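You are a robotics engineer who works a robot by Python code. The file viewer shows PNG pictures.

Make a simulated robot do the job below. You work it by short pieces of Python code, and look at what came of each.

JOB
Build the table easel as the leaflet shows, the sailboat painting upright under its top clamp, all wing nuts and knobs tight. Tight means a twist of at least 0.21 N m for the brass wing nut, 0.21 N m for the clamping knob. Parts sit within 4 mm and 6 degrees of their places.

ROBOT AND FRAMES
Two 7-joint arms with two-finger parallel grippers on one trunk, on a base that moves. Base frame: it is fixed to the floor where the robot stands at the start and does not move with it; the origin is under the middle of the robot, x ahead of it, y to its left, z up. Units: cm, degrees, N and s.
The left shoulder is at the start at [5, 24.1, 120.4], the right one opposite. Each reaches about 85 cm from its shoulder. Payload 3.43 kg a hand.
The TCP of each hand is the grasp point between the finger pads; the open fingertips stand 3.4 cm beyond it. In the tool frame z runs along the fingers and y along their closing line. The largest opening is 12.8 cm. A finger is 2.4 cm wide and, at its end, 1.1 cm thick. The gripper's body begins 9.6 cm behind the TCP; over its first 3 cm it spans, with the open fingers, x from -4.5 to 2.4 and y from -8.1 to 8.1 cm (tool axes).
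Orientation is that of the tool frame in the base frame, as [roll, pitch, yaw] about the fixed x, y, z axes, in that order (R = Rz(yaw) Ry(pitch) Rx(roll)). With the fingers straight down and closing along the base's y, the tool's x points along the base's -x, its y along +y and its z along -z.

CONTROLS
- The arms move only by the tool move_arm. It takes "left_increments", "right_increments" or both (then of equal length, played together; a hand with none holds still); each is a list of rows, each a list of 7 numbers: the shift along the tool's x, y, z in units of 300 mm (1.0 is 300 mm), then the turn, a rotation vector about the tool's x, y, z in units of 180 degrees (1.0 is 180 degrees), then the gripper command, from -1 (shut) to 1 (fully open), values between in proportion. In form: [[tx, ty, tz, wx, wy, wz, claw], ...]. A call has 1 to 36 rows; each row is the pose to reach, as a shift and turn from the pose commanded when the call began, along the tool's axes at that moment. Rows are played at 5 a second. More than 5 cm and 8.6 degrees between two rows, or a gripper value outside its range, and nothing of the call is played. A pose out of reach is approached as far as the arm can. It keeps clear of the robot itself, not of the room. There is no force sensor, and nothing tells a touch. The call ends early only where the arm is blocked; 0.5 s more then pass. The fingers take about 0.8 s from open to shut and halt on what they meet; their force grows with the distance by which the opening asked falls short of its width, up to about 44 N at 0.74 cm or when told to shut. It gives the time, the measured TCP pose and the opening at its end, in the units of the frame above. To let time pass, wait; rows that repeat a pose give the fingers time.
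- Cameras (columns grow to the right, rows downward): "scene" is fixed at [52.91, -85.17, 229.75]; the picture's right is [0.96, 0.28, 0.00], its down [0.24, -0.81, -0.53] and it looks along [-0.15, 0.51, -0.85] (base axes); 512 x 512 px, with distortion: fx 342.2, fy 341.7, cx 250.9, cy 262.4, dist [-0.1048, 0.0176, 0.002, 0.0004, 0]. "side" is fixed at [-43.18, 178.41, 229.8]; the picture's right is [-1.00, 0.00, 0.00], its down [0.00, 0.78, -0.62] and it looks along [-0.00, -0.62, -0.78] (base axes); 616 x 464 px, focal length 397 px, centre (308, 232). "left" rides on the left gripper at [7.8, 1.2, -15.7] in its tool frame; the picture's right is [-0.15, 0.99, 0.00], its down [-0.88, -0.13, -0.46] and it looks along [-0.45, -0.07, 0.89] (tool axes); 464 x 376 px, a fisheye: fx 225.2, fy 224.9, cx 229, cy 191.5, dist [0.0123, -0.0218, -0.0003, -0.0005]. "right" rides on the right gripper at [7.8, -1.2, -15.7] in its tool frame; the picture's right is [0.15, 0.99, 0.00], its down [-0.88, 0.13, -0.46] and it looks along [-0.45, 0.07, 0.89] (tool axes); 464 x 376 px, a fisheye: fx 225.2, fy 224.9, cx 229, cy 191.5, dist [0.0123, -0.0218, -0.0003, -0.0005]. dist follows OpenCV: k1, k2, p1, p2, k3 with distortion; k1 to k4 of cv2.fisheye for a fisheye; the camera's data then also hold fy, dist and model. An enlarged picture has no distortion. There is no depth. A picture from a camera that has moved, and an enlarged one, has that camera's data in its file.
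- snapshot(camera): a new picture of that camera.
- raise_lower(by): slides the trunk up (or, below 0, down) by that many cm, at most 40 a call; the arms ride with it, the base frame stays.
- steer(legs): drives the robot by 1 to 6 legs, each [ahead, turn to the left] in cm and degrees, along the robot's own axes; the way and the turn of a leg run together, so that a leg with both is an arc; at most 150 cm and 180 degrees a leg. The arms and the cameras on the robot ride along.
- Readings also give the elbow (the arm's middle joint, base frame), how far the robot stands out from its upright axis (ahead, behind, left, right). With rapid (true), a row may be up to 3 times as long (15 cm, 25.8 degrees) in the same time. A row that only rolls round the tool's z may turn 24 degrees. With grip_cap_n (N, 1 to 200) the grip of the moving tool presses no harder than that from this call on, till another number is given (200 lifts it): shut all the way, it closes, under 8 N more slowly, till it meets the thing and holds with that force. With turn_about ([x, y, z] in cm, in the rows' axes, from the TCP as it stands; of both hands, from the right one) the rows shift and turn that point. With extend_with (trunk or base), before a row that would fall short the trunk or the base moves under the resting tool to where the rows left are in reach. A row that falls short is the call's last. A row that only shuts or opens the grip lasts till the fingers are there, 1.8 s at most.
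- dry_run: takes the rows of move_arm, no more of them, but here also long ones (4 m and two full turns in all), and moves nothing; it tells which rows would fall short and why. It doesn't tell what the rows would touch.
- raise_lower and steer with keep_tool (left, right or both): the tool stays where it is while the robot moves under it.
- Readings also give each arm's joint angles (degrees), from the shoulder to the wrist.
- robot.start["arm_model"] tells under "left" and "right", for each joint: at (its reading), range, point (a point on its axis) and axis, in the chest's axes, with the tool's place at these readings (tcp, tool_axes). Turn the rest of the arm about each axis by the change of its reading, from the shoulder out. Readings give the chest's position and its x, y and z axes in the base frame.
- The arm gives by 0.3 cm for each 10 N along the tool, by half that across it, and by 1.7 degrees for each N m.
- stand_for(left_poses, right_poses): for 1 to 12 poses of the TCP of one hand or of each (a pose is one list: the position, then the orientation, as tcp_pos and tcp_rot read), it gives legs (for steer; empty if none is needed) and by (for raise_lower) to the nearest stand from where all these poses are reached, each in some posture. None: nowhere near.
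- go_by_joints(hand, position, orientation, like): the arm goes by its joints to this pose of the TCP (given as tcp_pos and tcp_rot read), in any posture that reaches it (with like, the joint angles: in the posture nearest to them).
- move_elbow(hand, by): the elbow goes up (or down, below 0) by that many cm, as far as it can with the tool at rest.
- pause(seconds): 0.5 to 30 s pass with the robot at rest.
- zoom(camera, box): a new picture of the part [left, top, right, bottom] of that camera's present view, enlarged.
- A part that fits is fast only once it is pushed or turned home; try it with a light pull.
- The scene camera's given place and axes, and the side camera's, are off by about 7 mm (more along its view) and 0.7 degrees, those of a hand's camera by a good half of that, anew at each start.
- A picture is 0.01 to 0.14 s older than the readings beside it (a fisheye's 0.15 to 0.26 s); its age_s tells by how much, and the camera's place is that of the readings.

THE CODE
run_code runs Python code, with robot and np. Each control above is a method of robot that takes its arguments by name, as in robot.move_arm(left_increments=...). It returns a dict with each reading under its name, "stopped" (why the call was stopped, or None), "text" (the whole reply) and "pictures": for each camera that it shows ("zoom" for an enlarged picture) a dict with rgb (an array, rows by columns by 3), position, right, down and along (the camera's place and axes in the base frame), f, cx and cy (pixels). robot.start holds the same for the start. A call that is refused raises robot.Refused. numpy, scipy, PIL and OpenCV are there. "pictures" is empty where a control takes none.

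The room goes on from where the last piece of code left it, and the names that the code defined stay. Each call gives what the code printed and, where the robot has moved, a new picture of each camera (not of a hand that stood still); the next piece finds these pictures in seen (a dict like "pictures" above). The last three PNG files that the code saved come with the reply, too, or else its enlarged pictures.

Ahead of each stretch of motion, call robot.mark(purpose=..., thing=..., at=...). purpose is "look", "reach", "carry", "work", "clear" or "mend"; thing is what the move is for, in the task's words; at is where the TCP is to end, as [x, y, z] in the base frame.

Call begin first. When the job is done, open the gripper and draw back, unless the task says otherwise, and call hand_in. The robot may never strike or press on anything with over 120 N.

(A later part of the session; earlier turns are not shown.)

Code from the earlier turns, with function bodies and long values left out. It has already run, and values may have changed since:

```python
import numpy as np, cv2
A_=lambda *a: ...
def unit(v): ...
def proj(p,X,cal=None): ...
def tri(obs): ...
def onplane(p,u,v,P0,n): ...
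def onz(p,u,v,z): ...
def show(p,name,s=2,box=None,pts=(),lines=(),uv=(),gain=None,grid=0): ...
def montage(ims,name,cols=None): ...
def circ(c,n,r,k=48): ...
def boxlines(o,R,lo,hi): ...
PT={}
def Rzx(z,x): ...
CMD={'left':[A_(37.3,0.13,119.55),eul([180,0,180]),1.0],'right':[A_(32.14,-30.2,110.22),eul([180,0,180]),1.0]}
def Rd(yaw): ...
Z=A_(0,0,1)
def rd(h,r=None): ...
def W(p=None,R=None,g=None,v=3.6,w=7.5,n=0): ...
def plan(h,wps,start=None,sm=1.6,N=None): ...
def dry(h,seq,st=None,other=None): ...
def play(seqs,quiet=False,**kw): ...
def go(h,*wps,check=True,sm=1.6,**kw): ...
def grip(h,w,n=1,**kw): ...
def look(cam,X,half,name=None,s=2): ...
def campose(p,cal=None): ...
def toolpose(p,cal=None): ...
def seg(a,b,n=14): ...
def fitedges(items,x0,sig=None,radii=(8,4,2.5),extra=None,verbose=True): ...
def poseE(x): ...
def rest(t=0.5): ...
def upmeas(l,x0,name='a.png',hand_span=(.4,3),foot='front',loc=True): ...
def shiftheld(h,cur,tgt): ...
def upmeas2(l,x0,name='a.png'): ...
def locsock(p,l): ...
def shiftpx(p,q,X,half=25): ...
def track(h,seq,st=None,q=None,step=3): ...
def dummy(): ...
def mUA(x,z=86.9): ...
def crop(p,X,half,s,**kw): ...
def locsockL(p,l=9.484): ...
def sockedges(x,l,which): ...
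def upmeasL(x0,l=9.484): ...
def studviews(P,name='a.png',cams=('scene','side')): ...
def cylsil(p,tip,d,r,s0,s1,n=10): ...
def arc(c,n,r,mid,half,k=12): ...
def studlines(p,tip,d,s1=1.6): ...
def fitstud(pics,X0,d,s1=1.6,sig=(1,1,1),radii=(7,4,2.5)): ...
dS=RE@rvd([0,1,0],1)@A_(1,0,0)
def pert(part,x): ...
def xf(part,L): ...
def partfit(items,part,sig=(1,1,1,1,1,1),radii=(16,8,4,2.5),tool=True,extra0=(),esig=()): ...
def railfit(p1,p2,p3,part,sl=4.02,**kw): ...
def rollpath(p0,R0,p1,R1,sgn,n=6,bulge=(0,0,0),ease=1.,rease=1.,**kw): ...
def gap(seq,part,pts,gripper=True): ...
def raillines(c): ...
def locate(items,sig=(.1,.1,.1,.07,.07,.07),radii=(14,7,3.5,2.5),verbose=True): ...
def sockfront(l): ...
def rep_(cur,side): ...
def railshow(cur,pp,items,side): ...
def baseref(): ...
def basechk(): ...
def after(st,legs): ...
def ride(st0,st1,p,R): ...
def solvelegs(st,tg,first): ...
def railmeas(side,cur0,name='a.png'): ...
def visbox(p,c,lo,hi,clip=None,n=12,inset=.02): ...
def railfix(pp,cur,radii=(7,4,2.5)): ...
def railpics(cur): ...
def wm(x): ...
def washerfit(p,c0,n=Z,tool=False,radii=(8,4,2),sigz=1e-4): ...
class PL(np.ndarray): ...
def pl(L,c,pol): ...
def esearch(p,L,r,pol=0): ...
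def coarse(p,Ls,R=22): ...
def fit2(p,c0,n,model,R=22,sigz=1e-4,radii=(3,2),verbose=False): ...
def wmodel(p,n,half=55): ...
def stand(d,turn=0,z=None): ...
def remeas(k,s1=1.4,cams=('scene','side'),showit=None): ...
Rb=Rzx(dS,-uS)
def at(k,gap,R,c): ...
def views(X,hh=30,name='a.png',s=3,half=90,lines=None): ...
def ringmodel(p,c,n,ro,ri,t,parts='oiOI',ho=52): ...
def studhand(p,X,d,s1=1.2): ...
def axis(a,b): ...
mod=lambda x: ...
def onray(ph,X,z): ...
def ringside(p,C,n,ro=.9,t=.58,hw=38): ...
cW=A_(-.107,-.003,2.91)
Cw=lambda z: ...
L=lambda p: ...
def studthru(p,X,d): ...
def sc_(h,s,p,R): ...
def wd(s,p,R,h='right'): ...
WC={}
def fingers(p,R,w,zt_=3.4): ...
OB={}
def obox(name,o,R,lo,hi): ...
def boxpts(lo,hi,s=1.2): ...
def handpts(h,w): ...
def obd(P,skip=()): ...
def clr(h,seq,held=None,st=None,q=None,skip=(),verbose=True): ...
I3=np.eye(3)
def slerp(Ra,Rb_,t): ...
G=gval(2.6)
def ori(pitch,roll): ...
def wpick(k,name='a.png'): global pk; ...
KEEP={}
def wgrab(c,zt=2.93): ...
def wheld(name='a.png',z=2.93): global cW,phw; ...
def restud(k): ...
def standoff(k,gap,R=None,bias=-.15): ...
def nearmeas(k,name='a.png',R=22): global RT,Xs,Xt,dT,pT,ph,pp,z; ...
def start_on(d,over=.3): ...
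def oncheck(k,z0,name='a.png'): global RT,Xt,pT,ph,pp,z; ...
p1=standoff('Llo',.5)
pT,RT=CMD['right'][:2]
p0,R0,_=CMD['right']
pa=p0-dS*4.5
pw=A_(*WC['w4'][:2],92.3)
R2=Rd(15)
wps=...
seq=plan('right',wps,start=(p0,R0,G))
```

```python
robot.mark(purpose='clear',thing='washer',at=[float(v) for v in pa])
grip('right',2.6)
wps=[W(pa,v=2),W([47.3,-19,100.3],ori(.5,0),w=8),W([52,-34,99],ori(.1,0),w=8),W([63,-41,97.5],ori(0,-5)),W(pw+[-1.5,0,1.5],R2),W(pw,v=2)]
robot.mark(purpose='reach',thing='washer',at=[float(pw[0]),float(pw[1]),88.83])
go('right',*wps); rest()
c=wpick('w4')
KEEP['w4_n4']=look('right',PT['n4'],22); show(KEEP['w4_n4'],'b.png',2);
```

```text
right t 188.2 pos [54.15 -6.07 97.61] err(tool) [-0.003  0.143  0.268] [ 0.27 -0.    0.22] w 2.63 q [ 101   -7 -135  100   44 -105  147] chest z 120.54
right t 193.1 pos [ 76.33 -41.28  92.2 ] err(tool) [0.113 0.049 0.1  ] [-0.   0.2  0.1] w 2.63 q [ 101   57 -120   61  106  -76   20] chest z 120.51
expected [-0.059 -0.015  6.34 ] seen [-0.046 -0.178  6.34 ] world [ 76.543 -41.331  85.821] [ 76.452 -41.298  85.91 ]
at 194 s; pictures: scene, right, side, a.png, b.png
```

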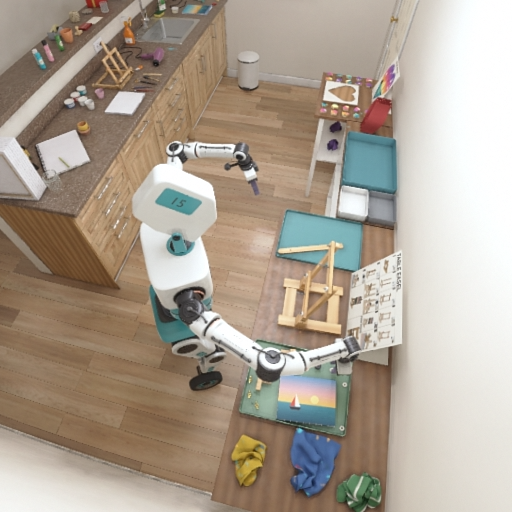

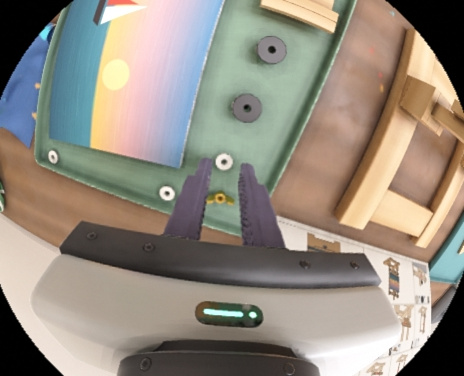

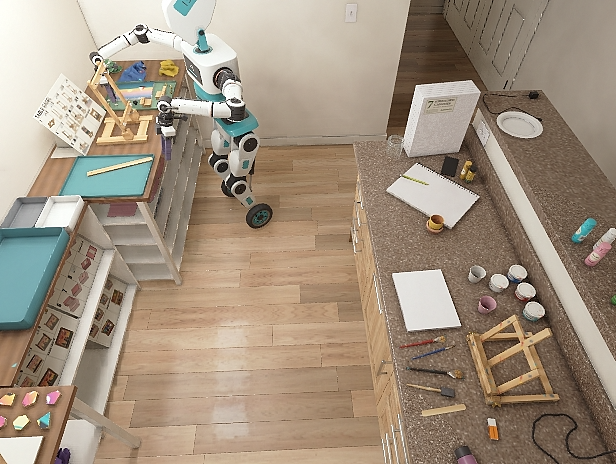

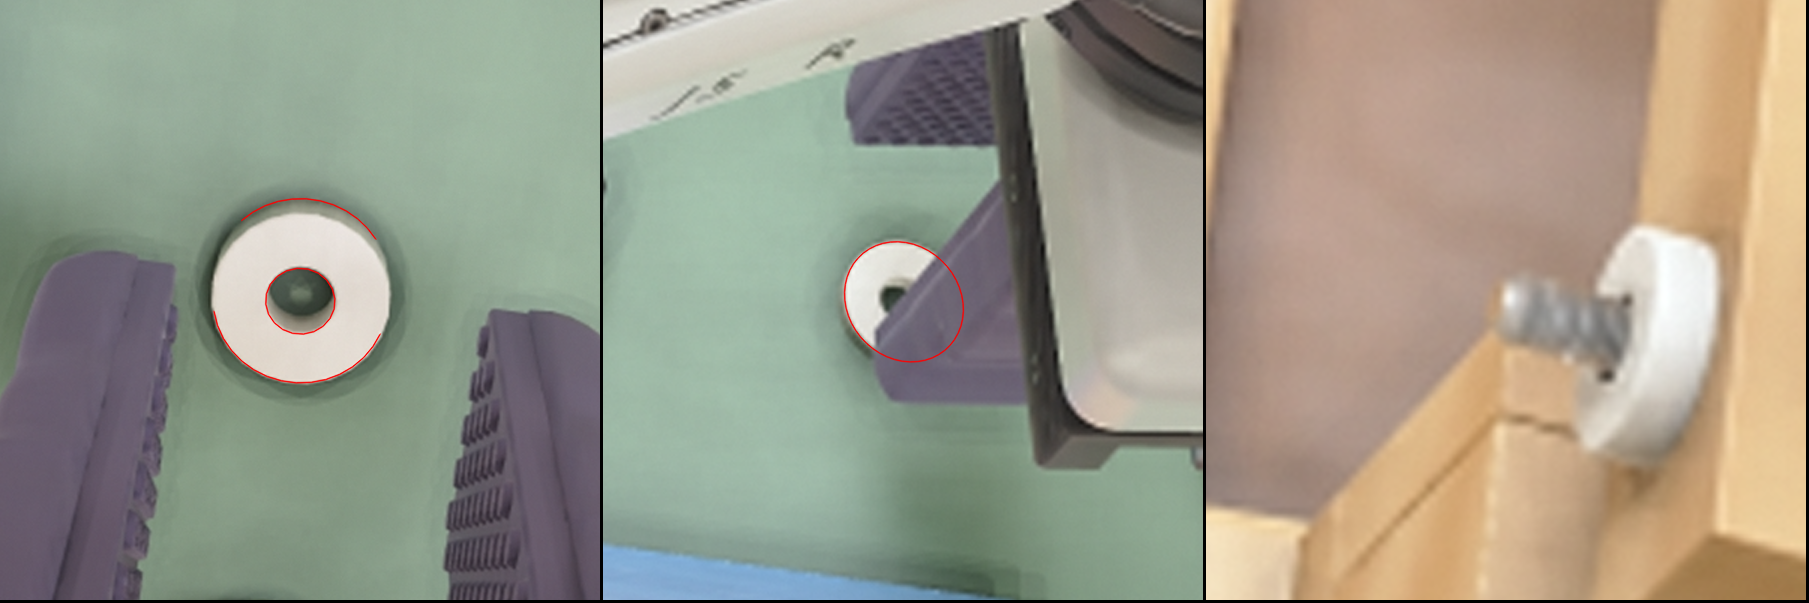

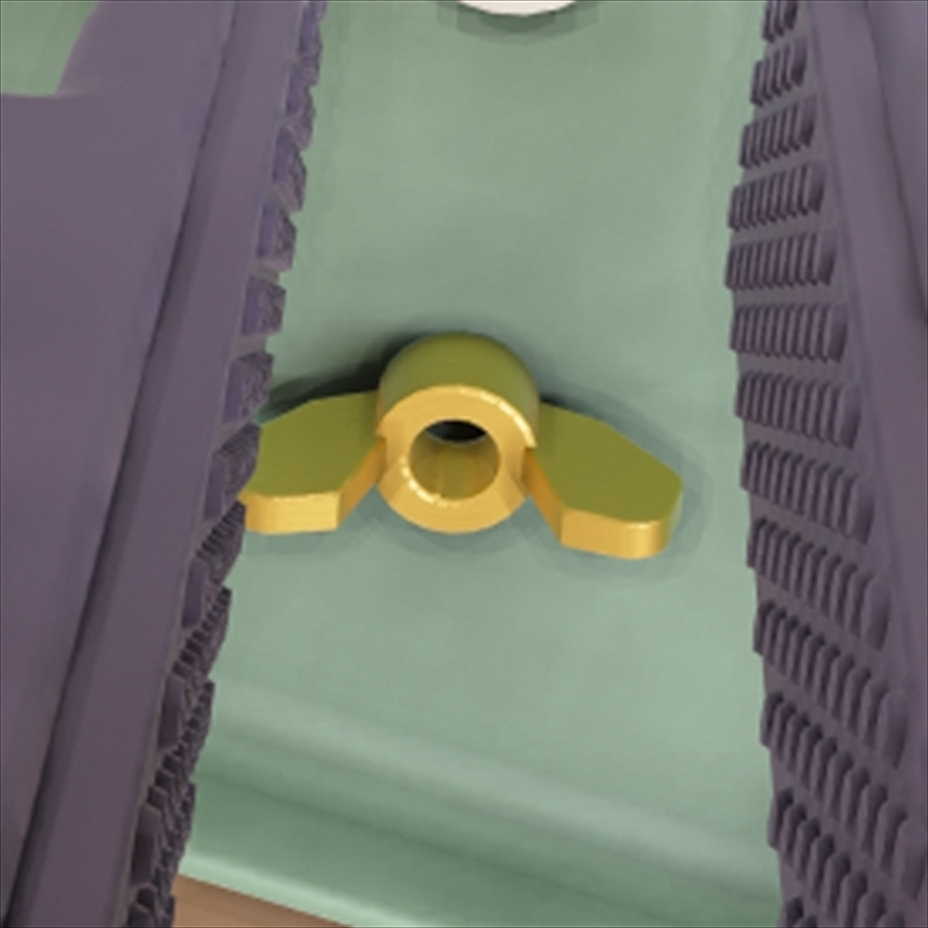

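```python
wgrab(c,2.95); wheld(); print(cW)
KEEP['w4g_n4']=look('right',PT['n4'],22)
restud('Lhi')
p0,R0,_=CMD['right']; p1=standoff('Lhi',.5)
wps=[W(p0+[0,0,4],v=2.5),W([66,-41,101],ori(.03,-5)),W([55,-33,110],ori(.2,0)),W([51.5,-19,118],ori(.62,0),w=8),W(p1-dS*4.5,Rb,w=8),W(p1,v=1.2)]
seq=plan('right',wps); print(dry('right',seq)); tr,o=clr('right',seq)
```

```text
right t 194.7 pos [ 76.49 -41.28  89.12] err(tool) [ 0.004  0.185 -0.21 ] [0.1 0.2 0.2] w 2.63 q [  96   56 -119   58  106  -72   18] chest z 120.51
right t 195.9 pos [ 76.5  -41.28  89.12] err(tool) [-0.005  0.183 -0.21 ] [0.1 0.2 0.2] w 1.61 q [  96   56 -119   58  106  -72   18] chest z 120.51
fit [ 0.199 -0.026  2.941 -0.039  0.042] sd [0.017 0.006 0.043 0.009 0.012] n 76 / 76 mad 0.81
[ 0.211 -0.026  2.941]
Lhi moved [-0.033  0.064  0.   ]
every row is in reach
0 [ 76.5 -41.5  89.7] [  97   57 -119   60  105  -73   19] m 28 e0.0 fing 1.0 table;
1 [ 76.3 -41.4  91.8] [ 100   58 -119   62  105  -75   20] m 28 e0.0 fing 3.1 table;
2 [ 74.9 -41.4  94.1] [ 105   61 -119   69  103  -77   24] m 27 e0.0 fing 3.4 k2;
3 [ 72.1 -41.3  96.3] [ 110   66 -120   79  100  -80   32] m 27 e0.0 fing 5.1 k2;
4 [ 69.3 -41.1  98.4] [ 115   70 -119   88   97  -83   38] m 27 e0.0 
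5 [ 66.6 -40.8 100.6] [ 119   73 -119   96   96  -87   45] m 28 e0.0 
6 [ 64.  -39.6 102.6] [ 122   75 -117  104   95  -89   52] m 25 e0.0 body 5.7 upR;
7 [ 61.6 -37.8 104.6] [ 125   75 -116  111   94  -91   60] m 24 e0.0 body 3.9 railhi;
8 [ 59.3 -36.1 106.5] [ 127   74 -114  117   94  -92   68] m 22 e0.0 body 4.3 railhi;
9 [ 56.9 -34.3 108.5] [ 130   71 -112  122   95  -94   77] m 21 e0.0 body 5.6 stRhi;
10 [ 55.1 -32.2 110.4] [ 132   67 -111  126   96  -94   85] m 18 e0.0 
11 [ 54.1 -29.3 112.1] [ 133   61 -109  128   93  -94   93] m 15 e0.0 
12 [ 53.3 -26.3 113.8] [ 134   53 -108  129   91  -94  101] m 14 e0.0 
13 [ 52.6 -23.3 115.5] [ 135   45 -107  129   88  -95  108] m 14 e0.0 
14 [ 51.9 -20.3 117.2] [ 135   36 -107  128   85  -97  113] m 16 e0.0 
15 [ 51.8 -17.1 118.8] [ 136   28 -108  125   81  -98  118] m 16 e0.0 
16 [ 52.2 -13.9 120.2] [ 135   21 -109  121   75 -100  120] m 15 e0.0 fing 4.5 stChi;
17 [ 52.6 -10.6 121.5] [ 135   13 -112  116   70 -101  122] m 13 e0.0 fing 4.2 stChi;
18 [ 53.1  -7.7 122.8] [ 134    7 -114  111   65 -102  122] m 12 e0.0 fing 5.2 stLhi;
19 [ 53.9  -6.2 123.2] [ 134    5 -116  107   62 -102  122] m 13 e0.0 fing 4.4 stLhi;
20 [ 55.  -6. 123.] [ 133    5 -117  106   61 -101  122] m 14 e0.0 fing 3.3 stLhi;
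21 [ 56.2  -5.9 122.7] [ 132    6 -118  106   60  -99  121] m 15 e0.0 fing 2.1 stLhi;
22 [ 57.2  -5.8 122.5] [ 132    6 -119  105   59  -98  121] m 16 e0.0 fing 1.1 stLhi;
23 [ 57.6  -5.8 122.4] [ 132    7 -120  105   58  -98  120] m 17 e0.0 fing 0.7 stLhi;
at 196 s; pictures: scene, right, side, a.png
```

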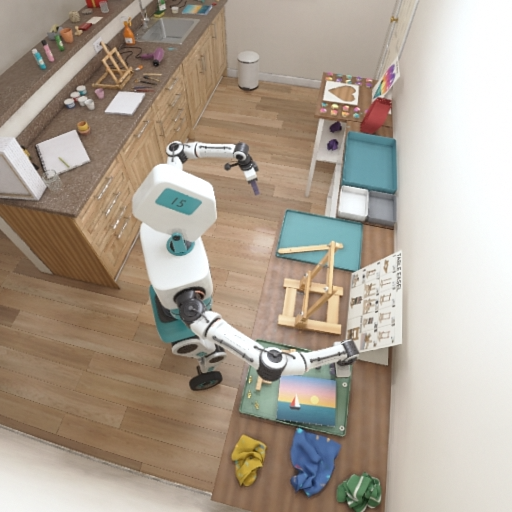

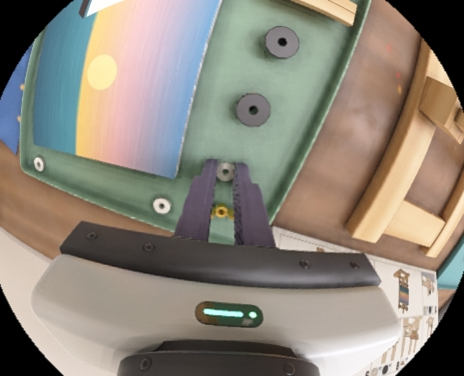

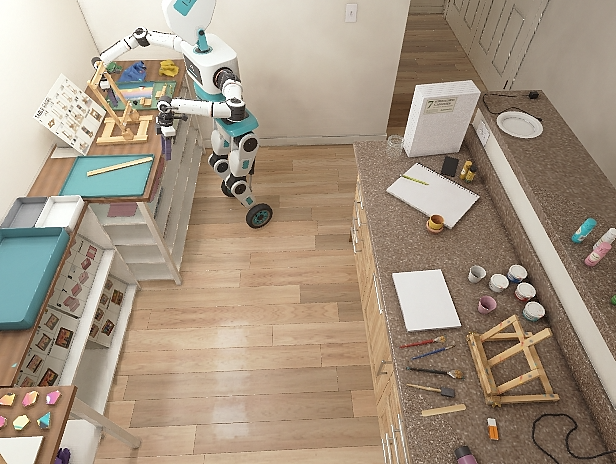

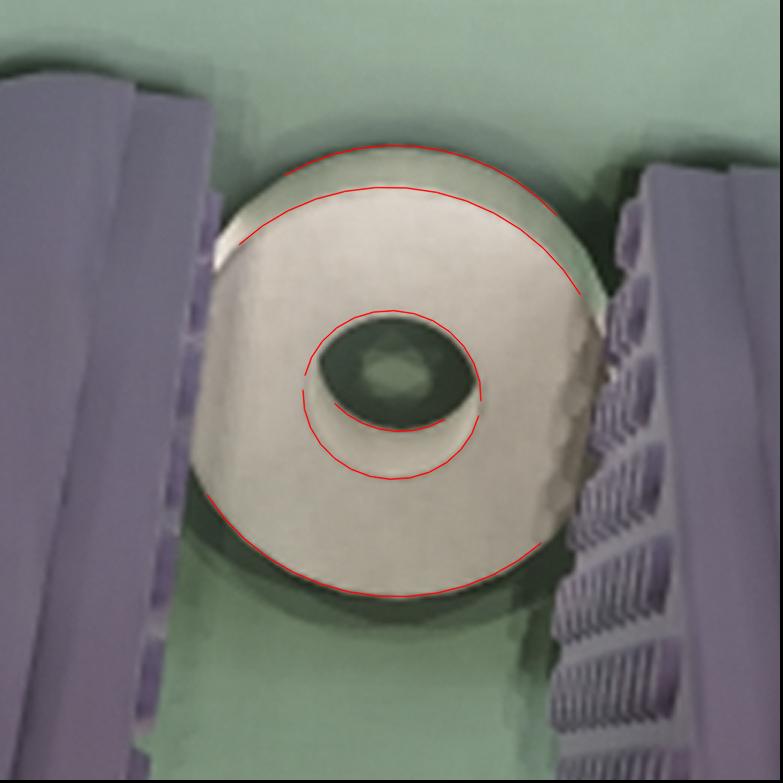

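```python
mod=lambda x: ringmodel(phw,x[:3],axis(x[3],x[4]),.881,.355,.576)
x=fitedges([(phw,mod)],[*onray(phw,cW,3.15),0,0],sig=[1,1,.3,.05,.05],radii=(4,2.5))
tp=toolpose(look('right',WC['w4'],30)); print(tp[0], rd('right')[0])
pz=[look('side',WC['w4']+[0,0,.5],10),look('scene',WC['w4'],14)]
montage([crop(phw,cW,130,3,lines=mod(x))]+[crop(p,WC['w4'],70,4,lines=fingers(*rd('right'),1.8)+[circ(WC['w4'],Z,.9)]) for p in pz],'a.png')
```

```text
fit [ 0.167 -0.014  3.021 -0.05   0.039] sd [0.024 0.006 0.063 0.008 0.012] n 73 / 76 mad 0.54
[ 76.632 -41.305  88.983] [ 76.5  -41.27  89.13]
at 196 s; pictures: none, as the robot has not moved
```

```python
_m0=montage
def montage(ims,name,cols=None):
    cols=cols or len(ims); w=max(i.shape[1] for i in ims); h=max(i.shape[0] for i in ims); rows_=-(-len(ims)//cols)
    s=min(1,1990/(cols*(w+3)),1990/(rows_*(h+3)))
    if s<1: ims=[cv2.resize(i,None,fx=s*.99,fy=s*.99,interpolation=cv2.INTER_AREA) for i in ims]
    _m0(ims,name,cols)
montage([crop(phw,cW,130,2.5,lines=mod(x))]+[crop(p,WC['w4'],70,4.6,lines=fingers(*rd('right'),1.8)+[circ(WC['w4'],Z,.9)]) for p in pz],'a.png')
```

```text
at 196 s; pictures: a.png
```

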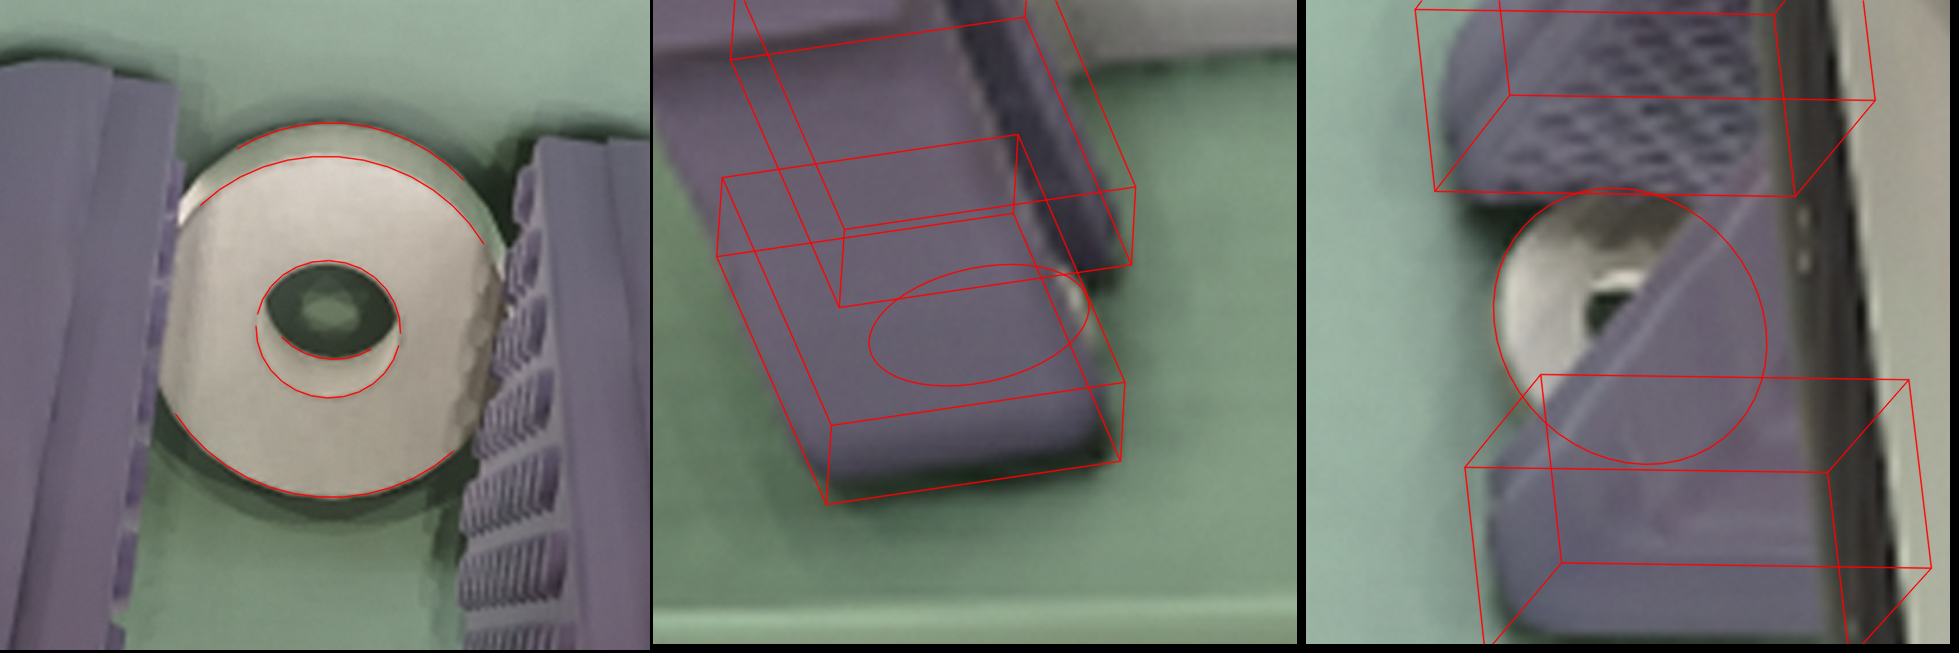

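```python
cW=onray(phw,x[:3],3.08)+[.012,0,0]; p1=standoff('Lhi',.55)
wps=[W(p0+[0,0,4],v=2.5),W([66,-41.5,101],ori(.03,-5)),W([54.5,-33.5,110],ori(.2,0)),W([51.5,-19,118],ori(.62,0),w=8),W(p1-dS*4.5,Rb,w=8),W(p1,v=1.2)]
robot.mark(purpose='carry',thing='washer',at=[float(v) for v in p1])
go('right',*wps); rest()
a=wheld('b.png',3.08); print(cW)
d=nearmeas('Lhi')
```

```text
right t 201.6 pos [ 57.36  -5.77 122.24] err(tool) [0.155 0.025 0.034] [ 0.02  0.3  -0.25] w 1.61 q [ 132    6 -120  105   59  -97  121] chest z 120.53
fit [ 0.121 -0.001  3.084 -0.009  0.029] sd [0.014 0.003 0.035 0.007 0.011] n 76 / 76 mad 0.34
[ 0.133 -0.001  3.084]
stud - hole [-0.348 -0.05   0.525] by readings [-0.206 -0.039  0.533]
at 202 s; pictures: scene, right, side, b.png, a.png
```

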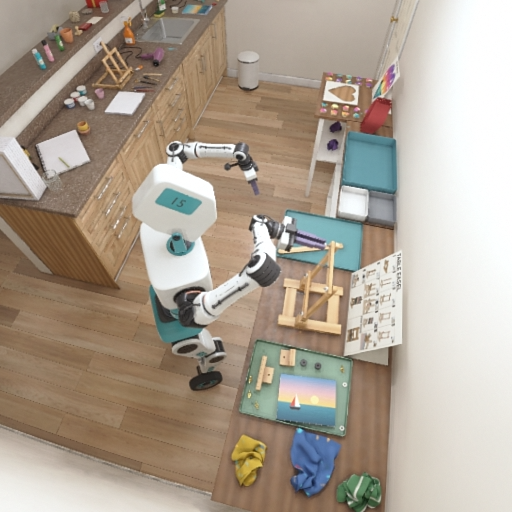

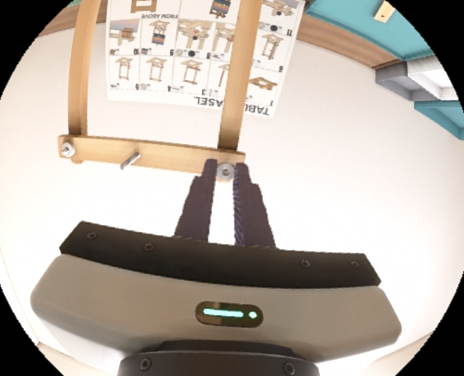

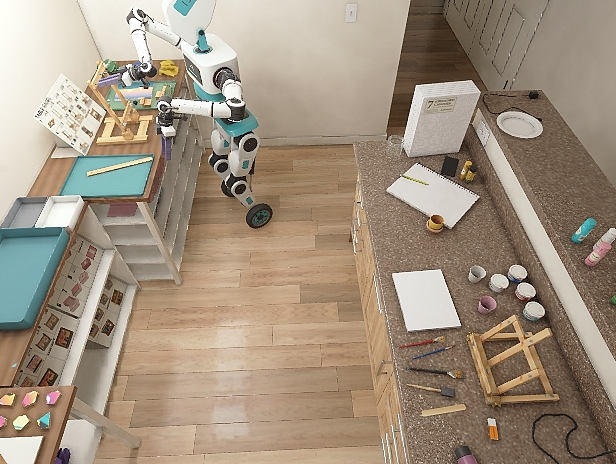

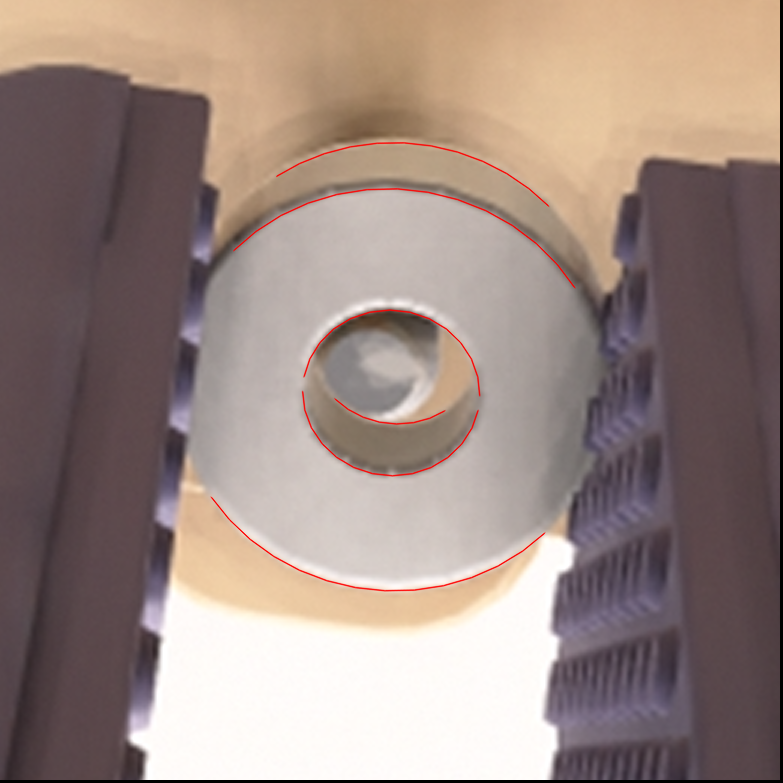

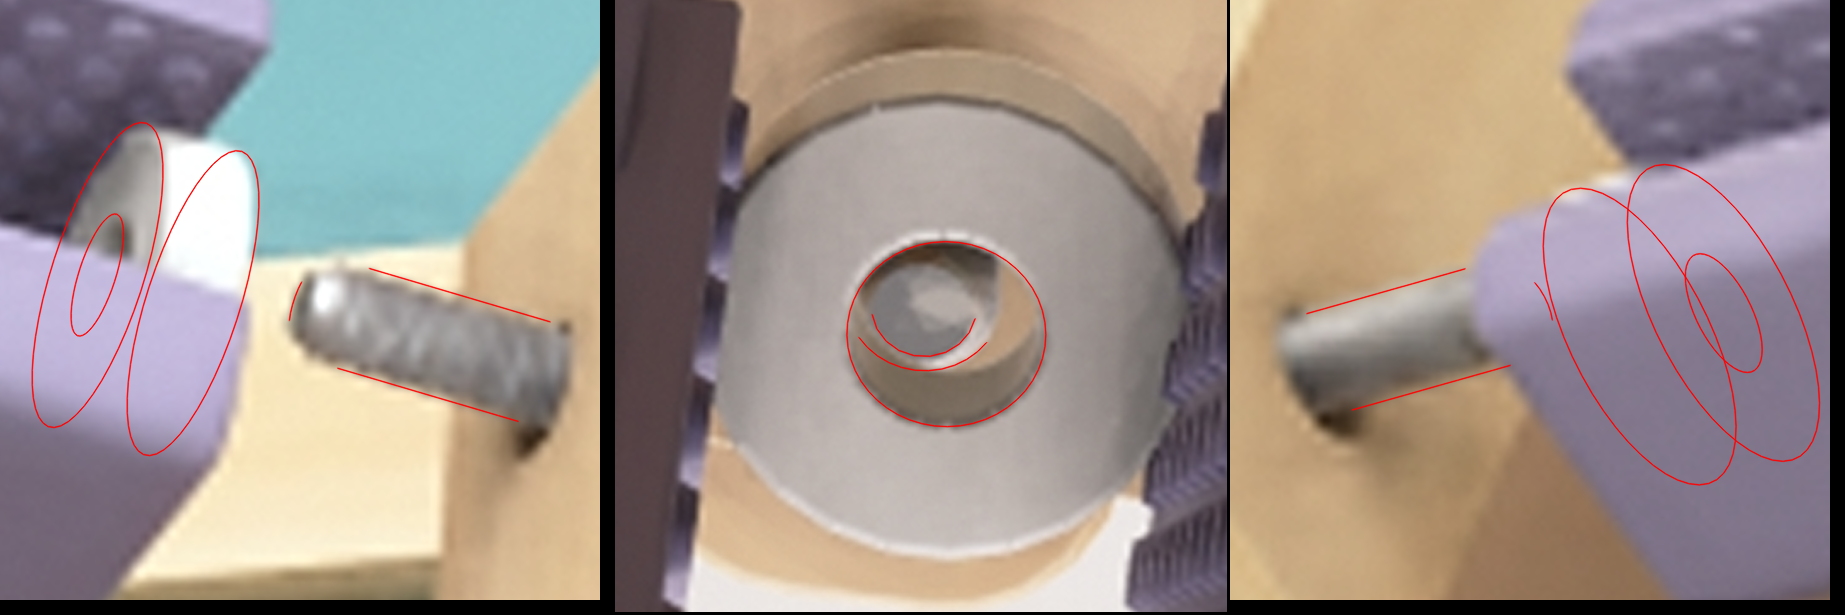

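```python
start_on(A_(-.31,-.075,.52)); oncheck('Lhi',.3)
```

```text
right t 203.4 pos [ 58.28  -5.7  122.49] err(tool) [0.014 0.088 0.056] [-0.07  0.2  -0.3 ] w 1.61 q [ 132    6 -121  104   59  -96  120] chest z 120.57
at 204 s; pictures: scene, right, side, a.png
```

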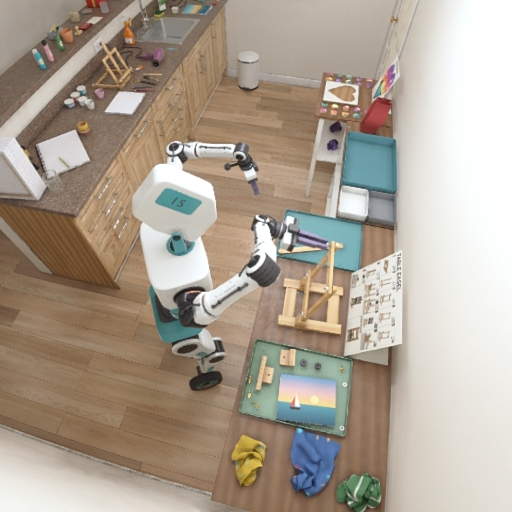

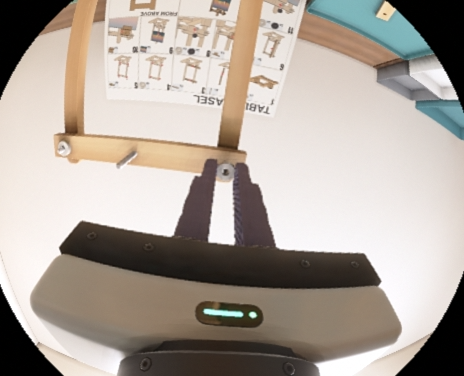

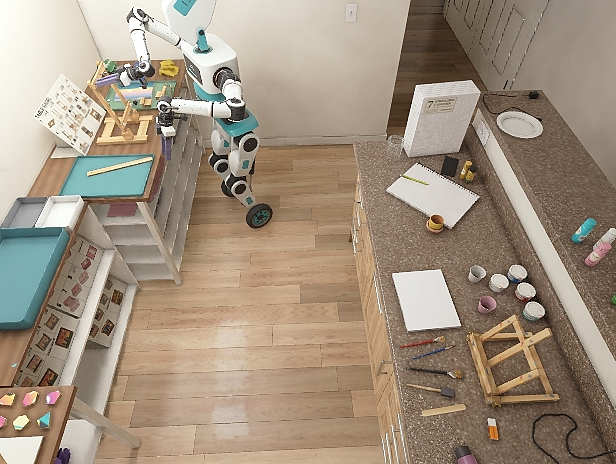

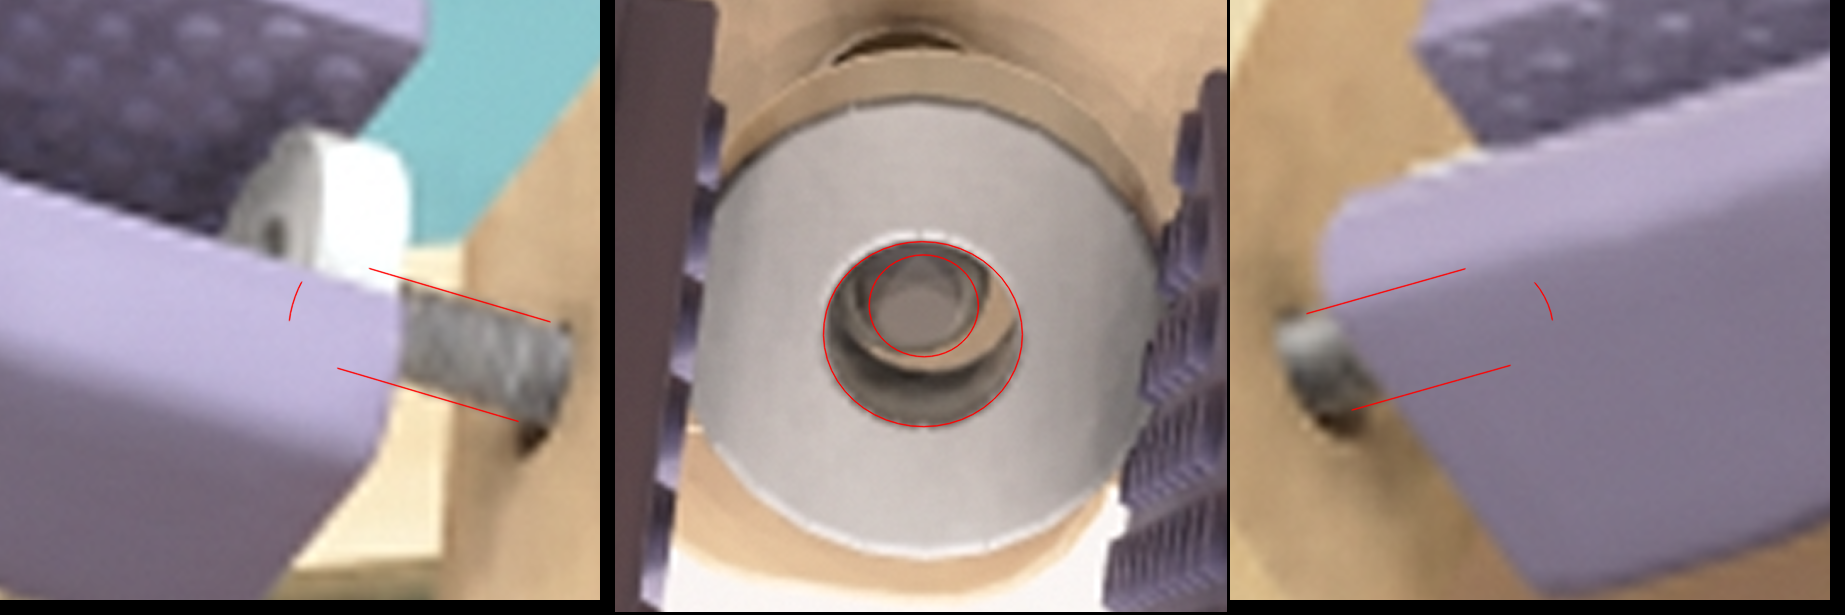

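```python
pT,RT=CMD['right'][:2]
go('right',W(pT+RT@A_(.04,-.03,.1),n=1),W(pT+RT@A_(.04,-.03,1.2),v=.4),sm=1); rest()
oncheck('Lhi',1.5)
zn=look('scene',PT['n4'],14); zs=look('side',PT['n4'],10)
montage([crop(KEEP['w4_n4'],PT['n4'],140,3.4),crop(KEEP['w2_n4'],PT['n4'],110,4.3),crop(zn,PT['n4'],80,6),crop(KEEP['w4g_n4'],PT['n4'],140,3.4)],'b.png',2)
```

```text
right t 205.2 pos [ 59.45  -5.51 122.13] err(tool) [0.059 0.203 0.089] [-0.08  0.2  -0.23] w 1.61 q [ 132    7 -122  103   57  -94  119] chest z 120.56
at 206 s; pictures: scene, right, side, a.png, b.png
```

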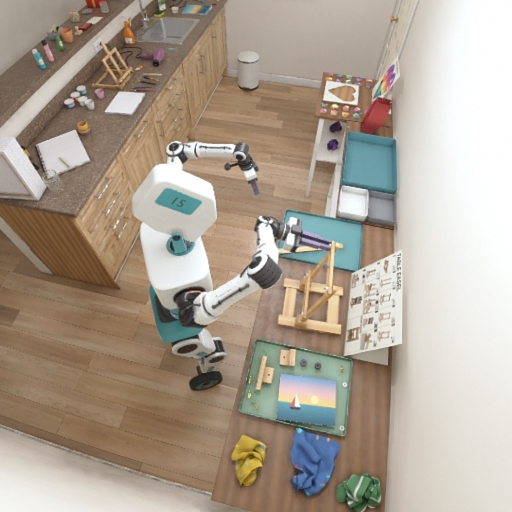

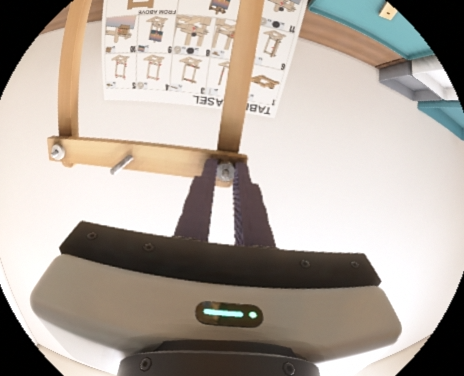

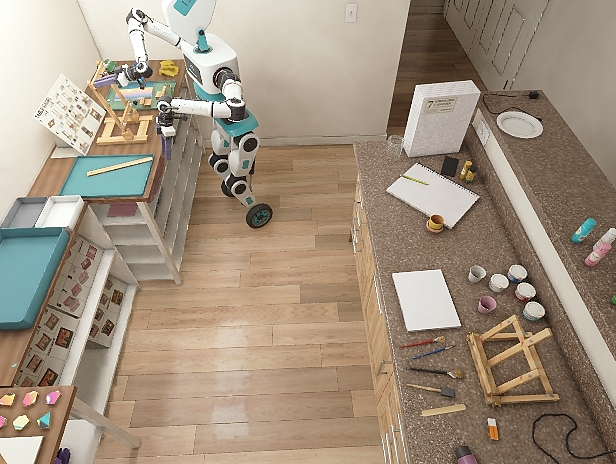

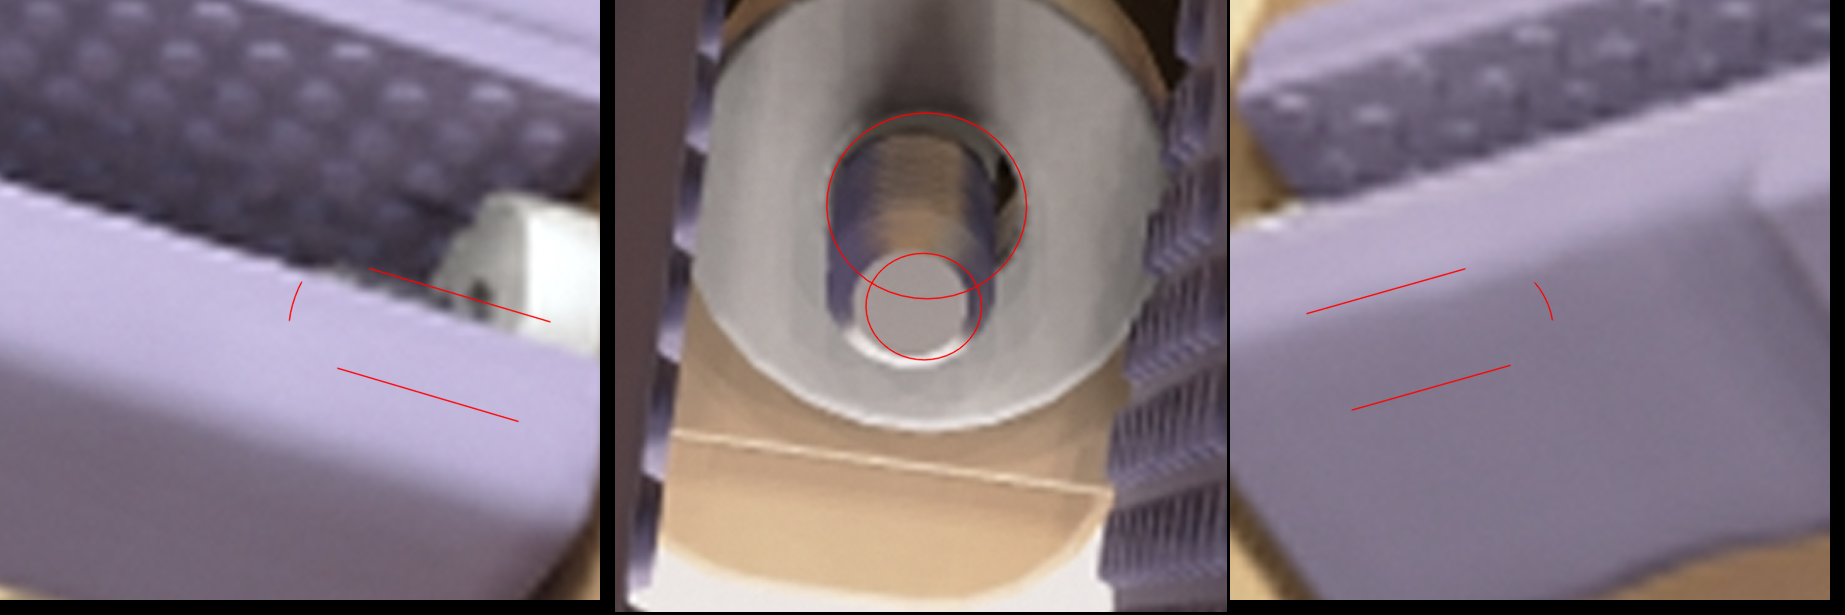

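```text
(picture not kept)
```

```python
pa_,pb_,pc_=KEEP['w4_n4'],KEEP['w2_n4'],zn
def uvof(p,X,half,s,u,v): c=proj(p,X); return c[0]-half+u/s, c[1]-half+v/s
P4=PT['n4']
ca=uvof(pa_,P4,140,3.4,463,479); cb=uvof(pb_,P4,110,4.3,1446-963,490); cc=uvof(pc_,P4,80,6,480,1441-963)
X,r=tri([(pa_,*ca),(pb_,*cb),(pc_,*cc)]); print(X,r)
ztop=X[2]
for p,c,half,s,pts in ((pa_,ca,140,3.4,[(334,470),(594,488),(387,474),(539,484),(465,351),(464,603)]),):
    C=onz(p,*c,ztop); print([round(np.linalg.norm(onz(p,*uvof(p,P4,half,s,*q),ztop)-C),3) for q in pts])
C=onz(pa_,*ca,ztop)
# wing direction from the two inner top corners (near face)
for zz in (86.9,87.0,87.1,87.2):
    A=onz(pa_,*uvof(pa_,P4,140,3.4,265,536),zz); B=onz(pa_,*uvof(pa_,P4,140,3.4,650,561),zz); A2=onz(pa_,*uvof(pa_,P4,140,3.4,265,596),zz); B2=onz(pa_,*uvof(pa_,P4,140,3.4,645,622),zz)
    print(zz,(A+B+A2+B2)/4-C,np.linalg.norm(A-A2),np.linalg.norm(A-B),np.degrees(np.arctan2(*(B-A)[1::-1])))
wd_=unit(B-A); wn=np.cross(wd_,Z); wn*=np.sign(wn@(campose(pa_)[0]-C))
for q in [(603,380),(722,415),(845,510),(850,530),(828,570),(800,585),(770,587),(650,561),(594,458),(329,362),(217,381),(265,536)]:
    Y=onplane(pa_,*uvof(pa_,P4,140,3.4,*q),C+wn*.15,wn); print(q,round((Y-C)@wd_,2),round(Y[2]-ztop,2))
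print('hub bottom',onplane(pa_,*uvof(pa_,P4,140,3.4,470,262),C+wn*.6,wn)[2]-ztop)
```

```text
[ 80.438 -40.133  86.512] [array([ 3.3, -0.7]), array([-2.5, -3.6]), array([-1.4, -0.6])]
[np.float64(0.551), np.float64(0.561), np.float64(0.325), np.float64(0.325), np.float64(0.616), np.float64(0.61)]
86.9 [0.255 0.087 0.388] 0.29118695064911376 1.6270108868656914 108.70315717369337
87.0 [0.201 0.069 0.488] 0.2898433251334899 1.6195033617623809 108.70315717369354
87.1 [0.147 0.05  0.588] 0.2884996996179084 1.6119958366590588 108.70315717369331
87.2 [0.093 0.032 0.688] 0.2871560741023003 1.6044883115557549 108.7031571736934
(603, 380) 0.58 -0.71
(722, 415) 1.1 -0.45
(845, 510) 1.62 0.33
(850, 530) 1.63 0.5
(828, 570) 1.53 0.85
(800, 585) 1.41 0.99
(770, 587) 1.29 1.02
(650, 561) 0.79 0.87
(594, 458) 0.55 0.01
(329, 362) -0.62 -0.71
(217, 381) -1.09 -0.46
(265, 536) -0.8 0.87
hub bottom -0.8702877204869424
at 206 s; pictures: none, as the robot has not moved
```

```python
zl=look('scene',A_(87,-25,97),55); zl2=look('side',A_(87,-22,98),45)
P=[[80.6,-33.5,85]]
Ls=boxlines(*OB['leaf'])
montage([show(zl,None,1.8,lines=Ls),show(zl2,None,1.8,lines=Ls)],'a.png')
```

```text
at 206 s; pictures: a.png
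```

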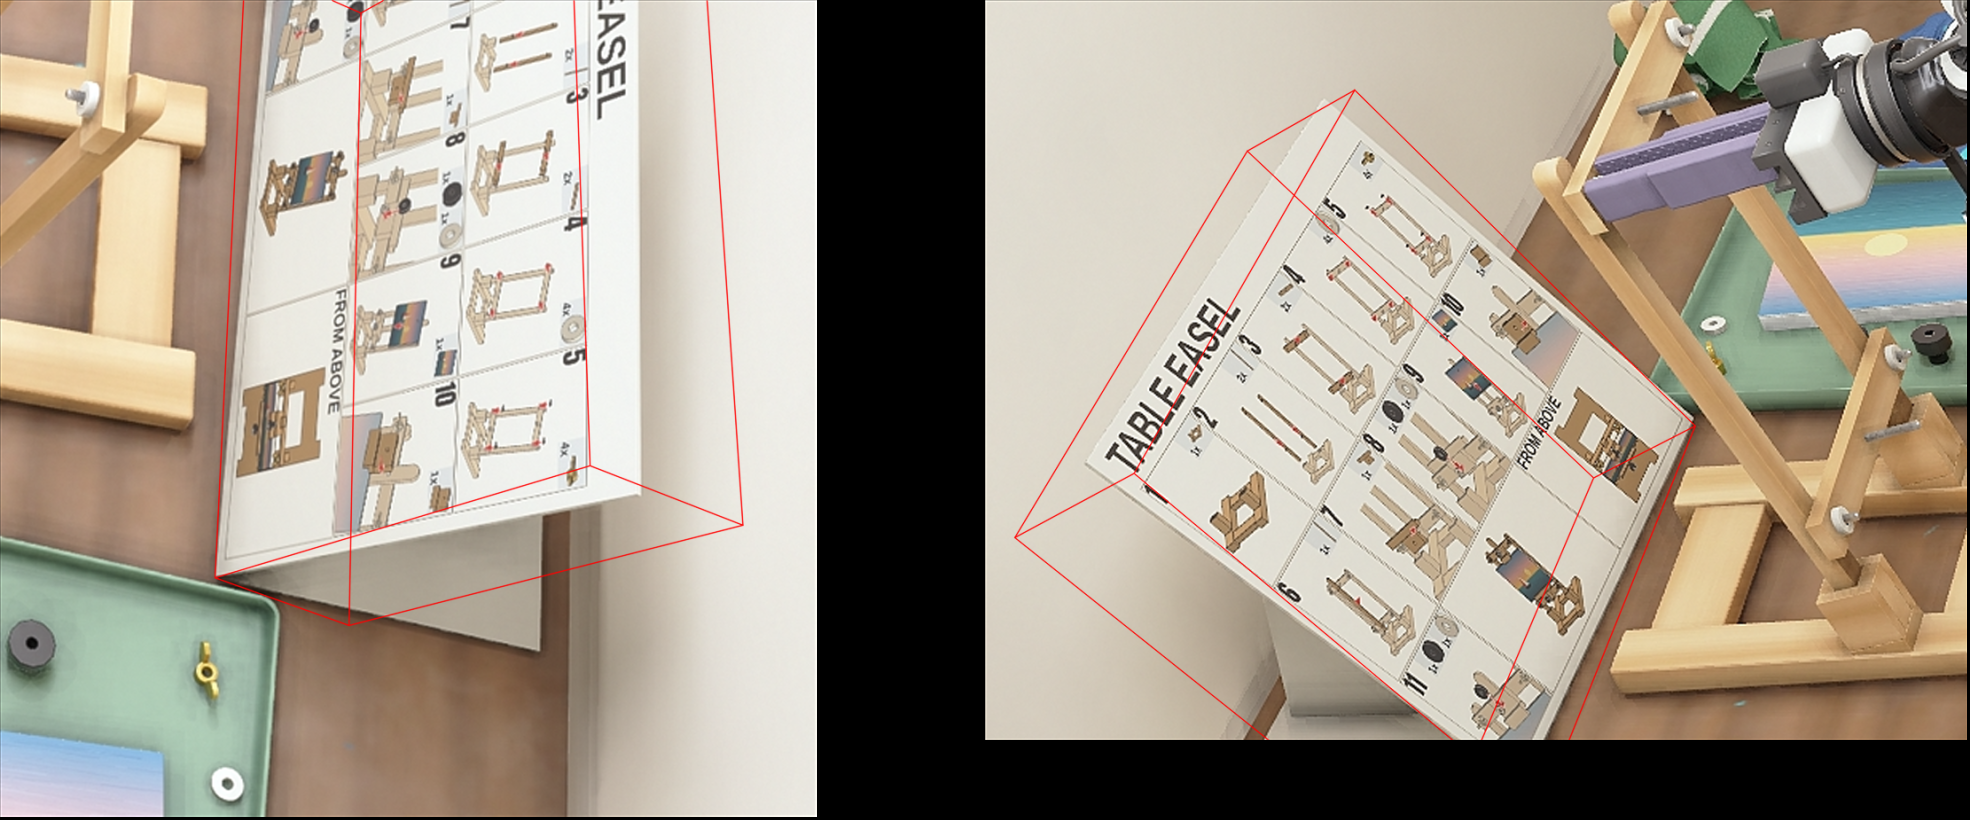

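```python
TRc,r=tri([(zl,640/1.8,494/1.8),(zl2,(1323-985)/1.8,100/1.8)]); print(TRc,r)
BRc,r=tri([(zl,217/1.8,577/1.8),(zl2,(1692-985)/1.8,418/1.8)]); print(BRc,r)
TLc=onz(zl2,(1086-985)/1.8,463/1.8,TRc[2]); print(TLc)
Rl=Rzx(TRc-BRc,np.cross(TLc-TRc,TRc-BRc)); obox('leaf',BRc,Rl,[0,-.2,0],[8,np.linalg.norm(TLc-TRc),np.linalg.norm(TRc-BRc)]); print(Rl)
# wall
print(onz(zl,570/1.8,700/1.8,85))
obox('wall',[0,0,0],I3,[99,-120,0],[110,60,200])
def nutlines(c,R):
    """c hub top centre; R: z = into the thread (down on the tray), x = along the wings"""
    L=[circ(c,R[:,2],.6,24),circ(c,R[:,2],.325,20),circ(c+R[:,2]*.95,R[:,2],.6,24)]
    O=A_([(.55,0),(.79,.87),(1.29,1.02),(1.41,.99),(1.53,.85),(1.63,.48),(1.1,-.45),(.58,-.71)])
    for s in (1,-1):
        for t in (.15,-.15): L.append(c+np.c_[s*O[:,0],np.full(len(O),t),-O[:,1]]@R.T)
    return L
NC={}; NY={}
def nutscene(k,yaw0):
    p=look('scene',PT[k],14)
    c=onz(p,*proj(p,PT[k]),86.28)
    c=fit2(p,c,-Z,lambda c:[pl(circ(c,Z,.325,20),c,1)],R=12)
    def wing(x):
        R=Rd(x[0]); L=[]
        for s in (1,-1):
            for t in (.15,-.15): L.append(c+seg([s*.85,t,-.89],[s*1.35,t,-1.01],6)@R.T)
        return L
    y=fitedges([(p,wing)],[yaw0],radii=(4,2.5),verbose=False)[0]
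    NC[k]=c; NY[k]=y; print(k,c,y); return crop(p,c,80,5,lines=nutlines(c,Rd(y)))
montage([nutscene(k,y) for k,y in (('n4',108.7),('n1',100),('n2',105),('n3',105))],'a.png')
```

```text
[ 92.986 -31.106 113.415] [array([23.7, -7.6]), array([30.1,  1.2])]
[ 79.717 -31.539  91.646] [array([25.7, -6. ]), array([30.2, -2.3])]
[ 94.425   5.916 113.415]
[[ 0.854  0.02   0.52 ]
 [-0.033  0.999  0.017]
 [-0.52  -0.032  0.854]]
[ 97.625 -31.84   85.   ]
n4 [ 80.525 -40.069  86.28 ] 108.49534853153109
n1 [ 44.621 -54.414  86.28 ] 93.5083051655934
n2 [ 45.822 -60.057  86.28 ] 101.91433784351688
n3 [ 49.727 -63.216  86.28 ] 100.88174777048393
at 206 s; pictures: a.png
```

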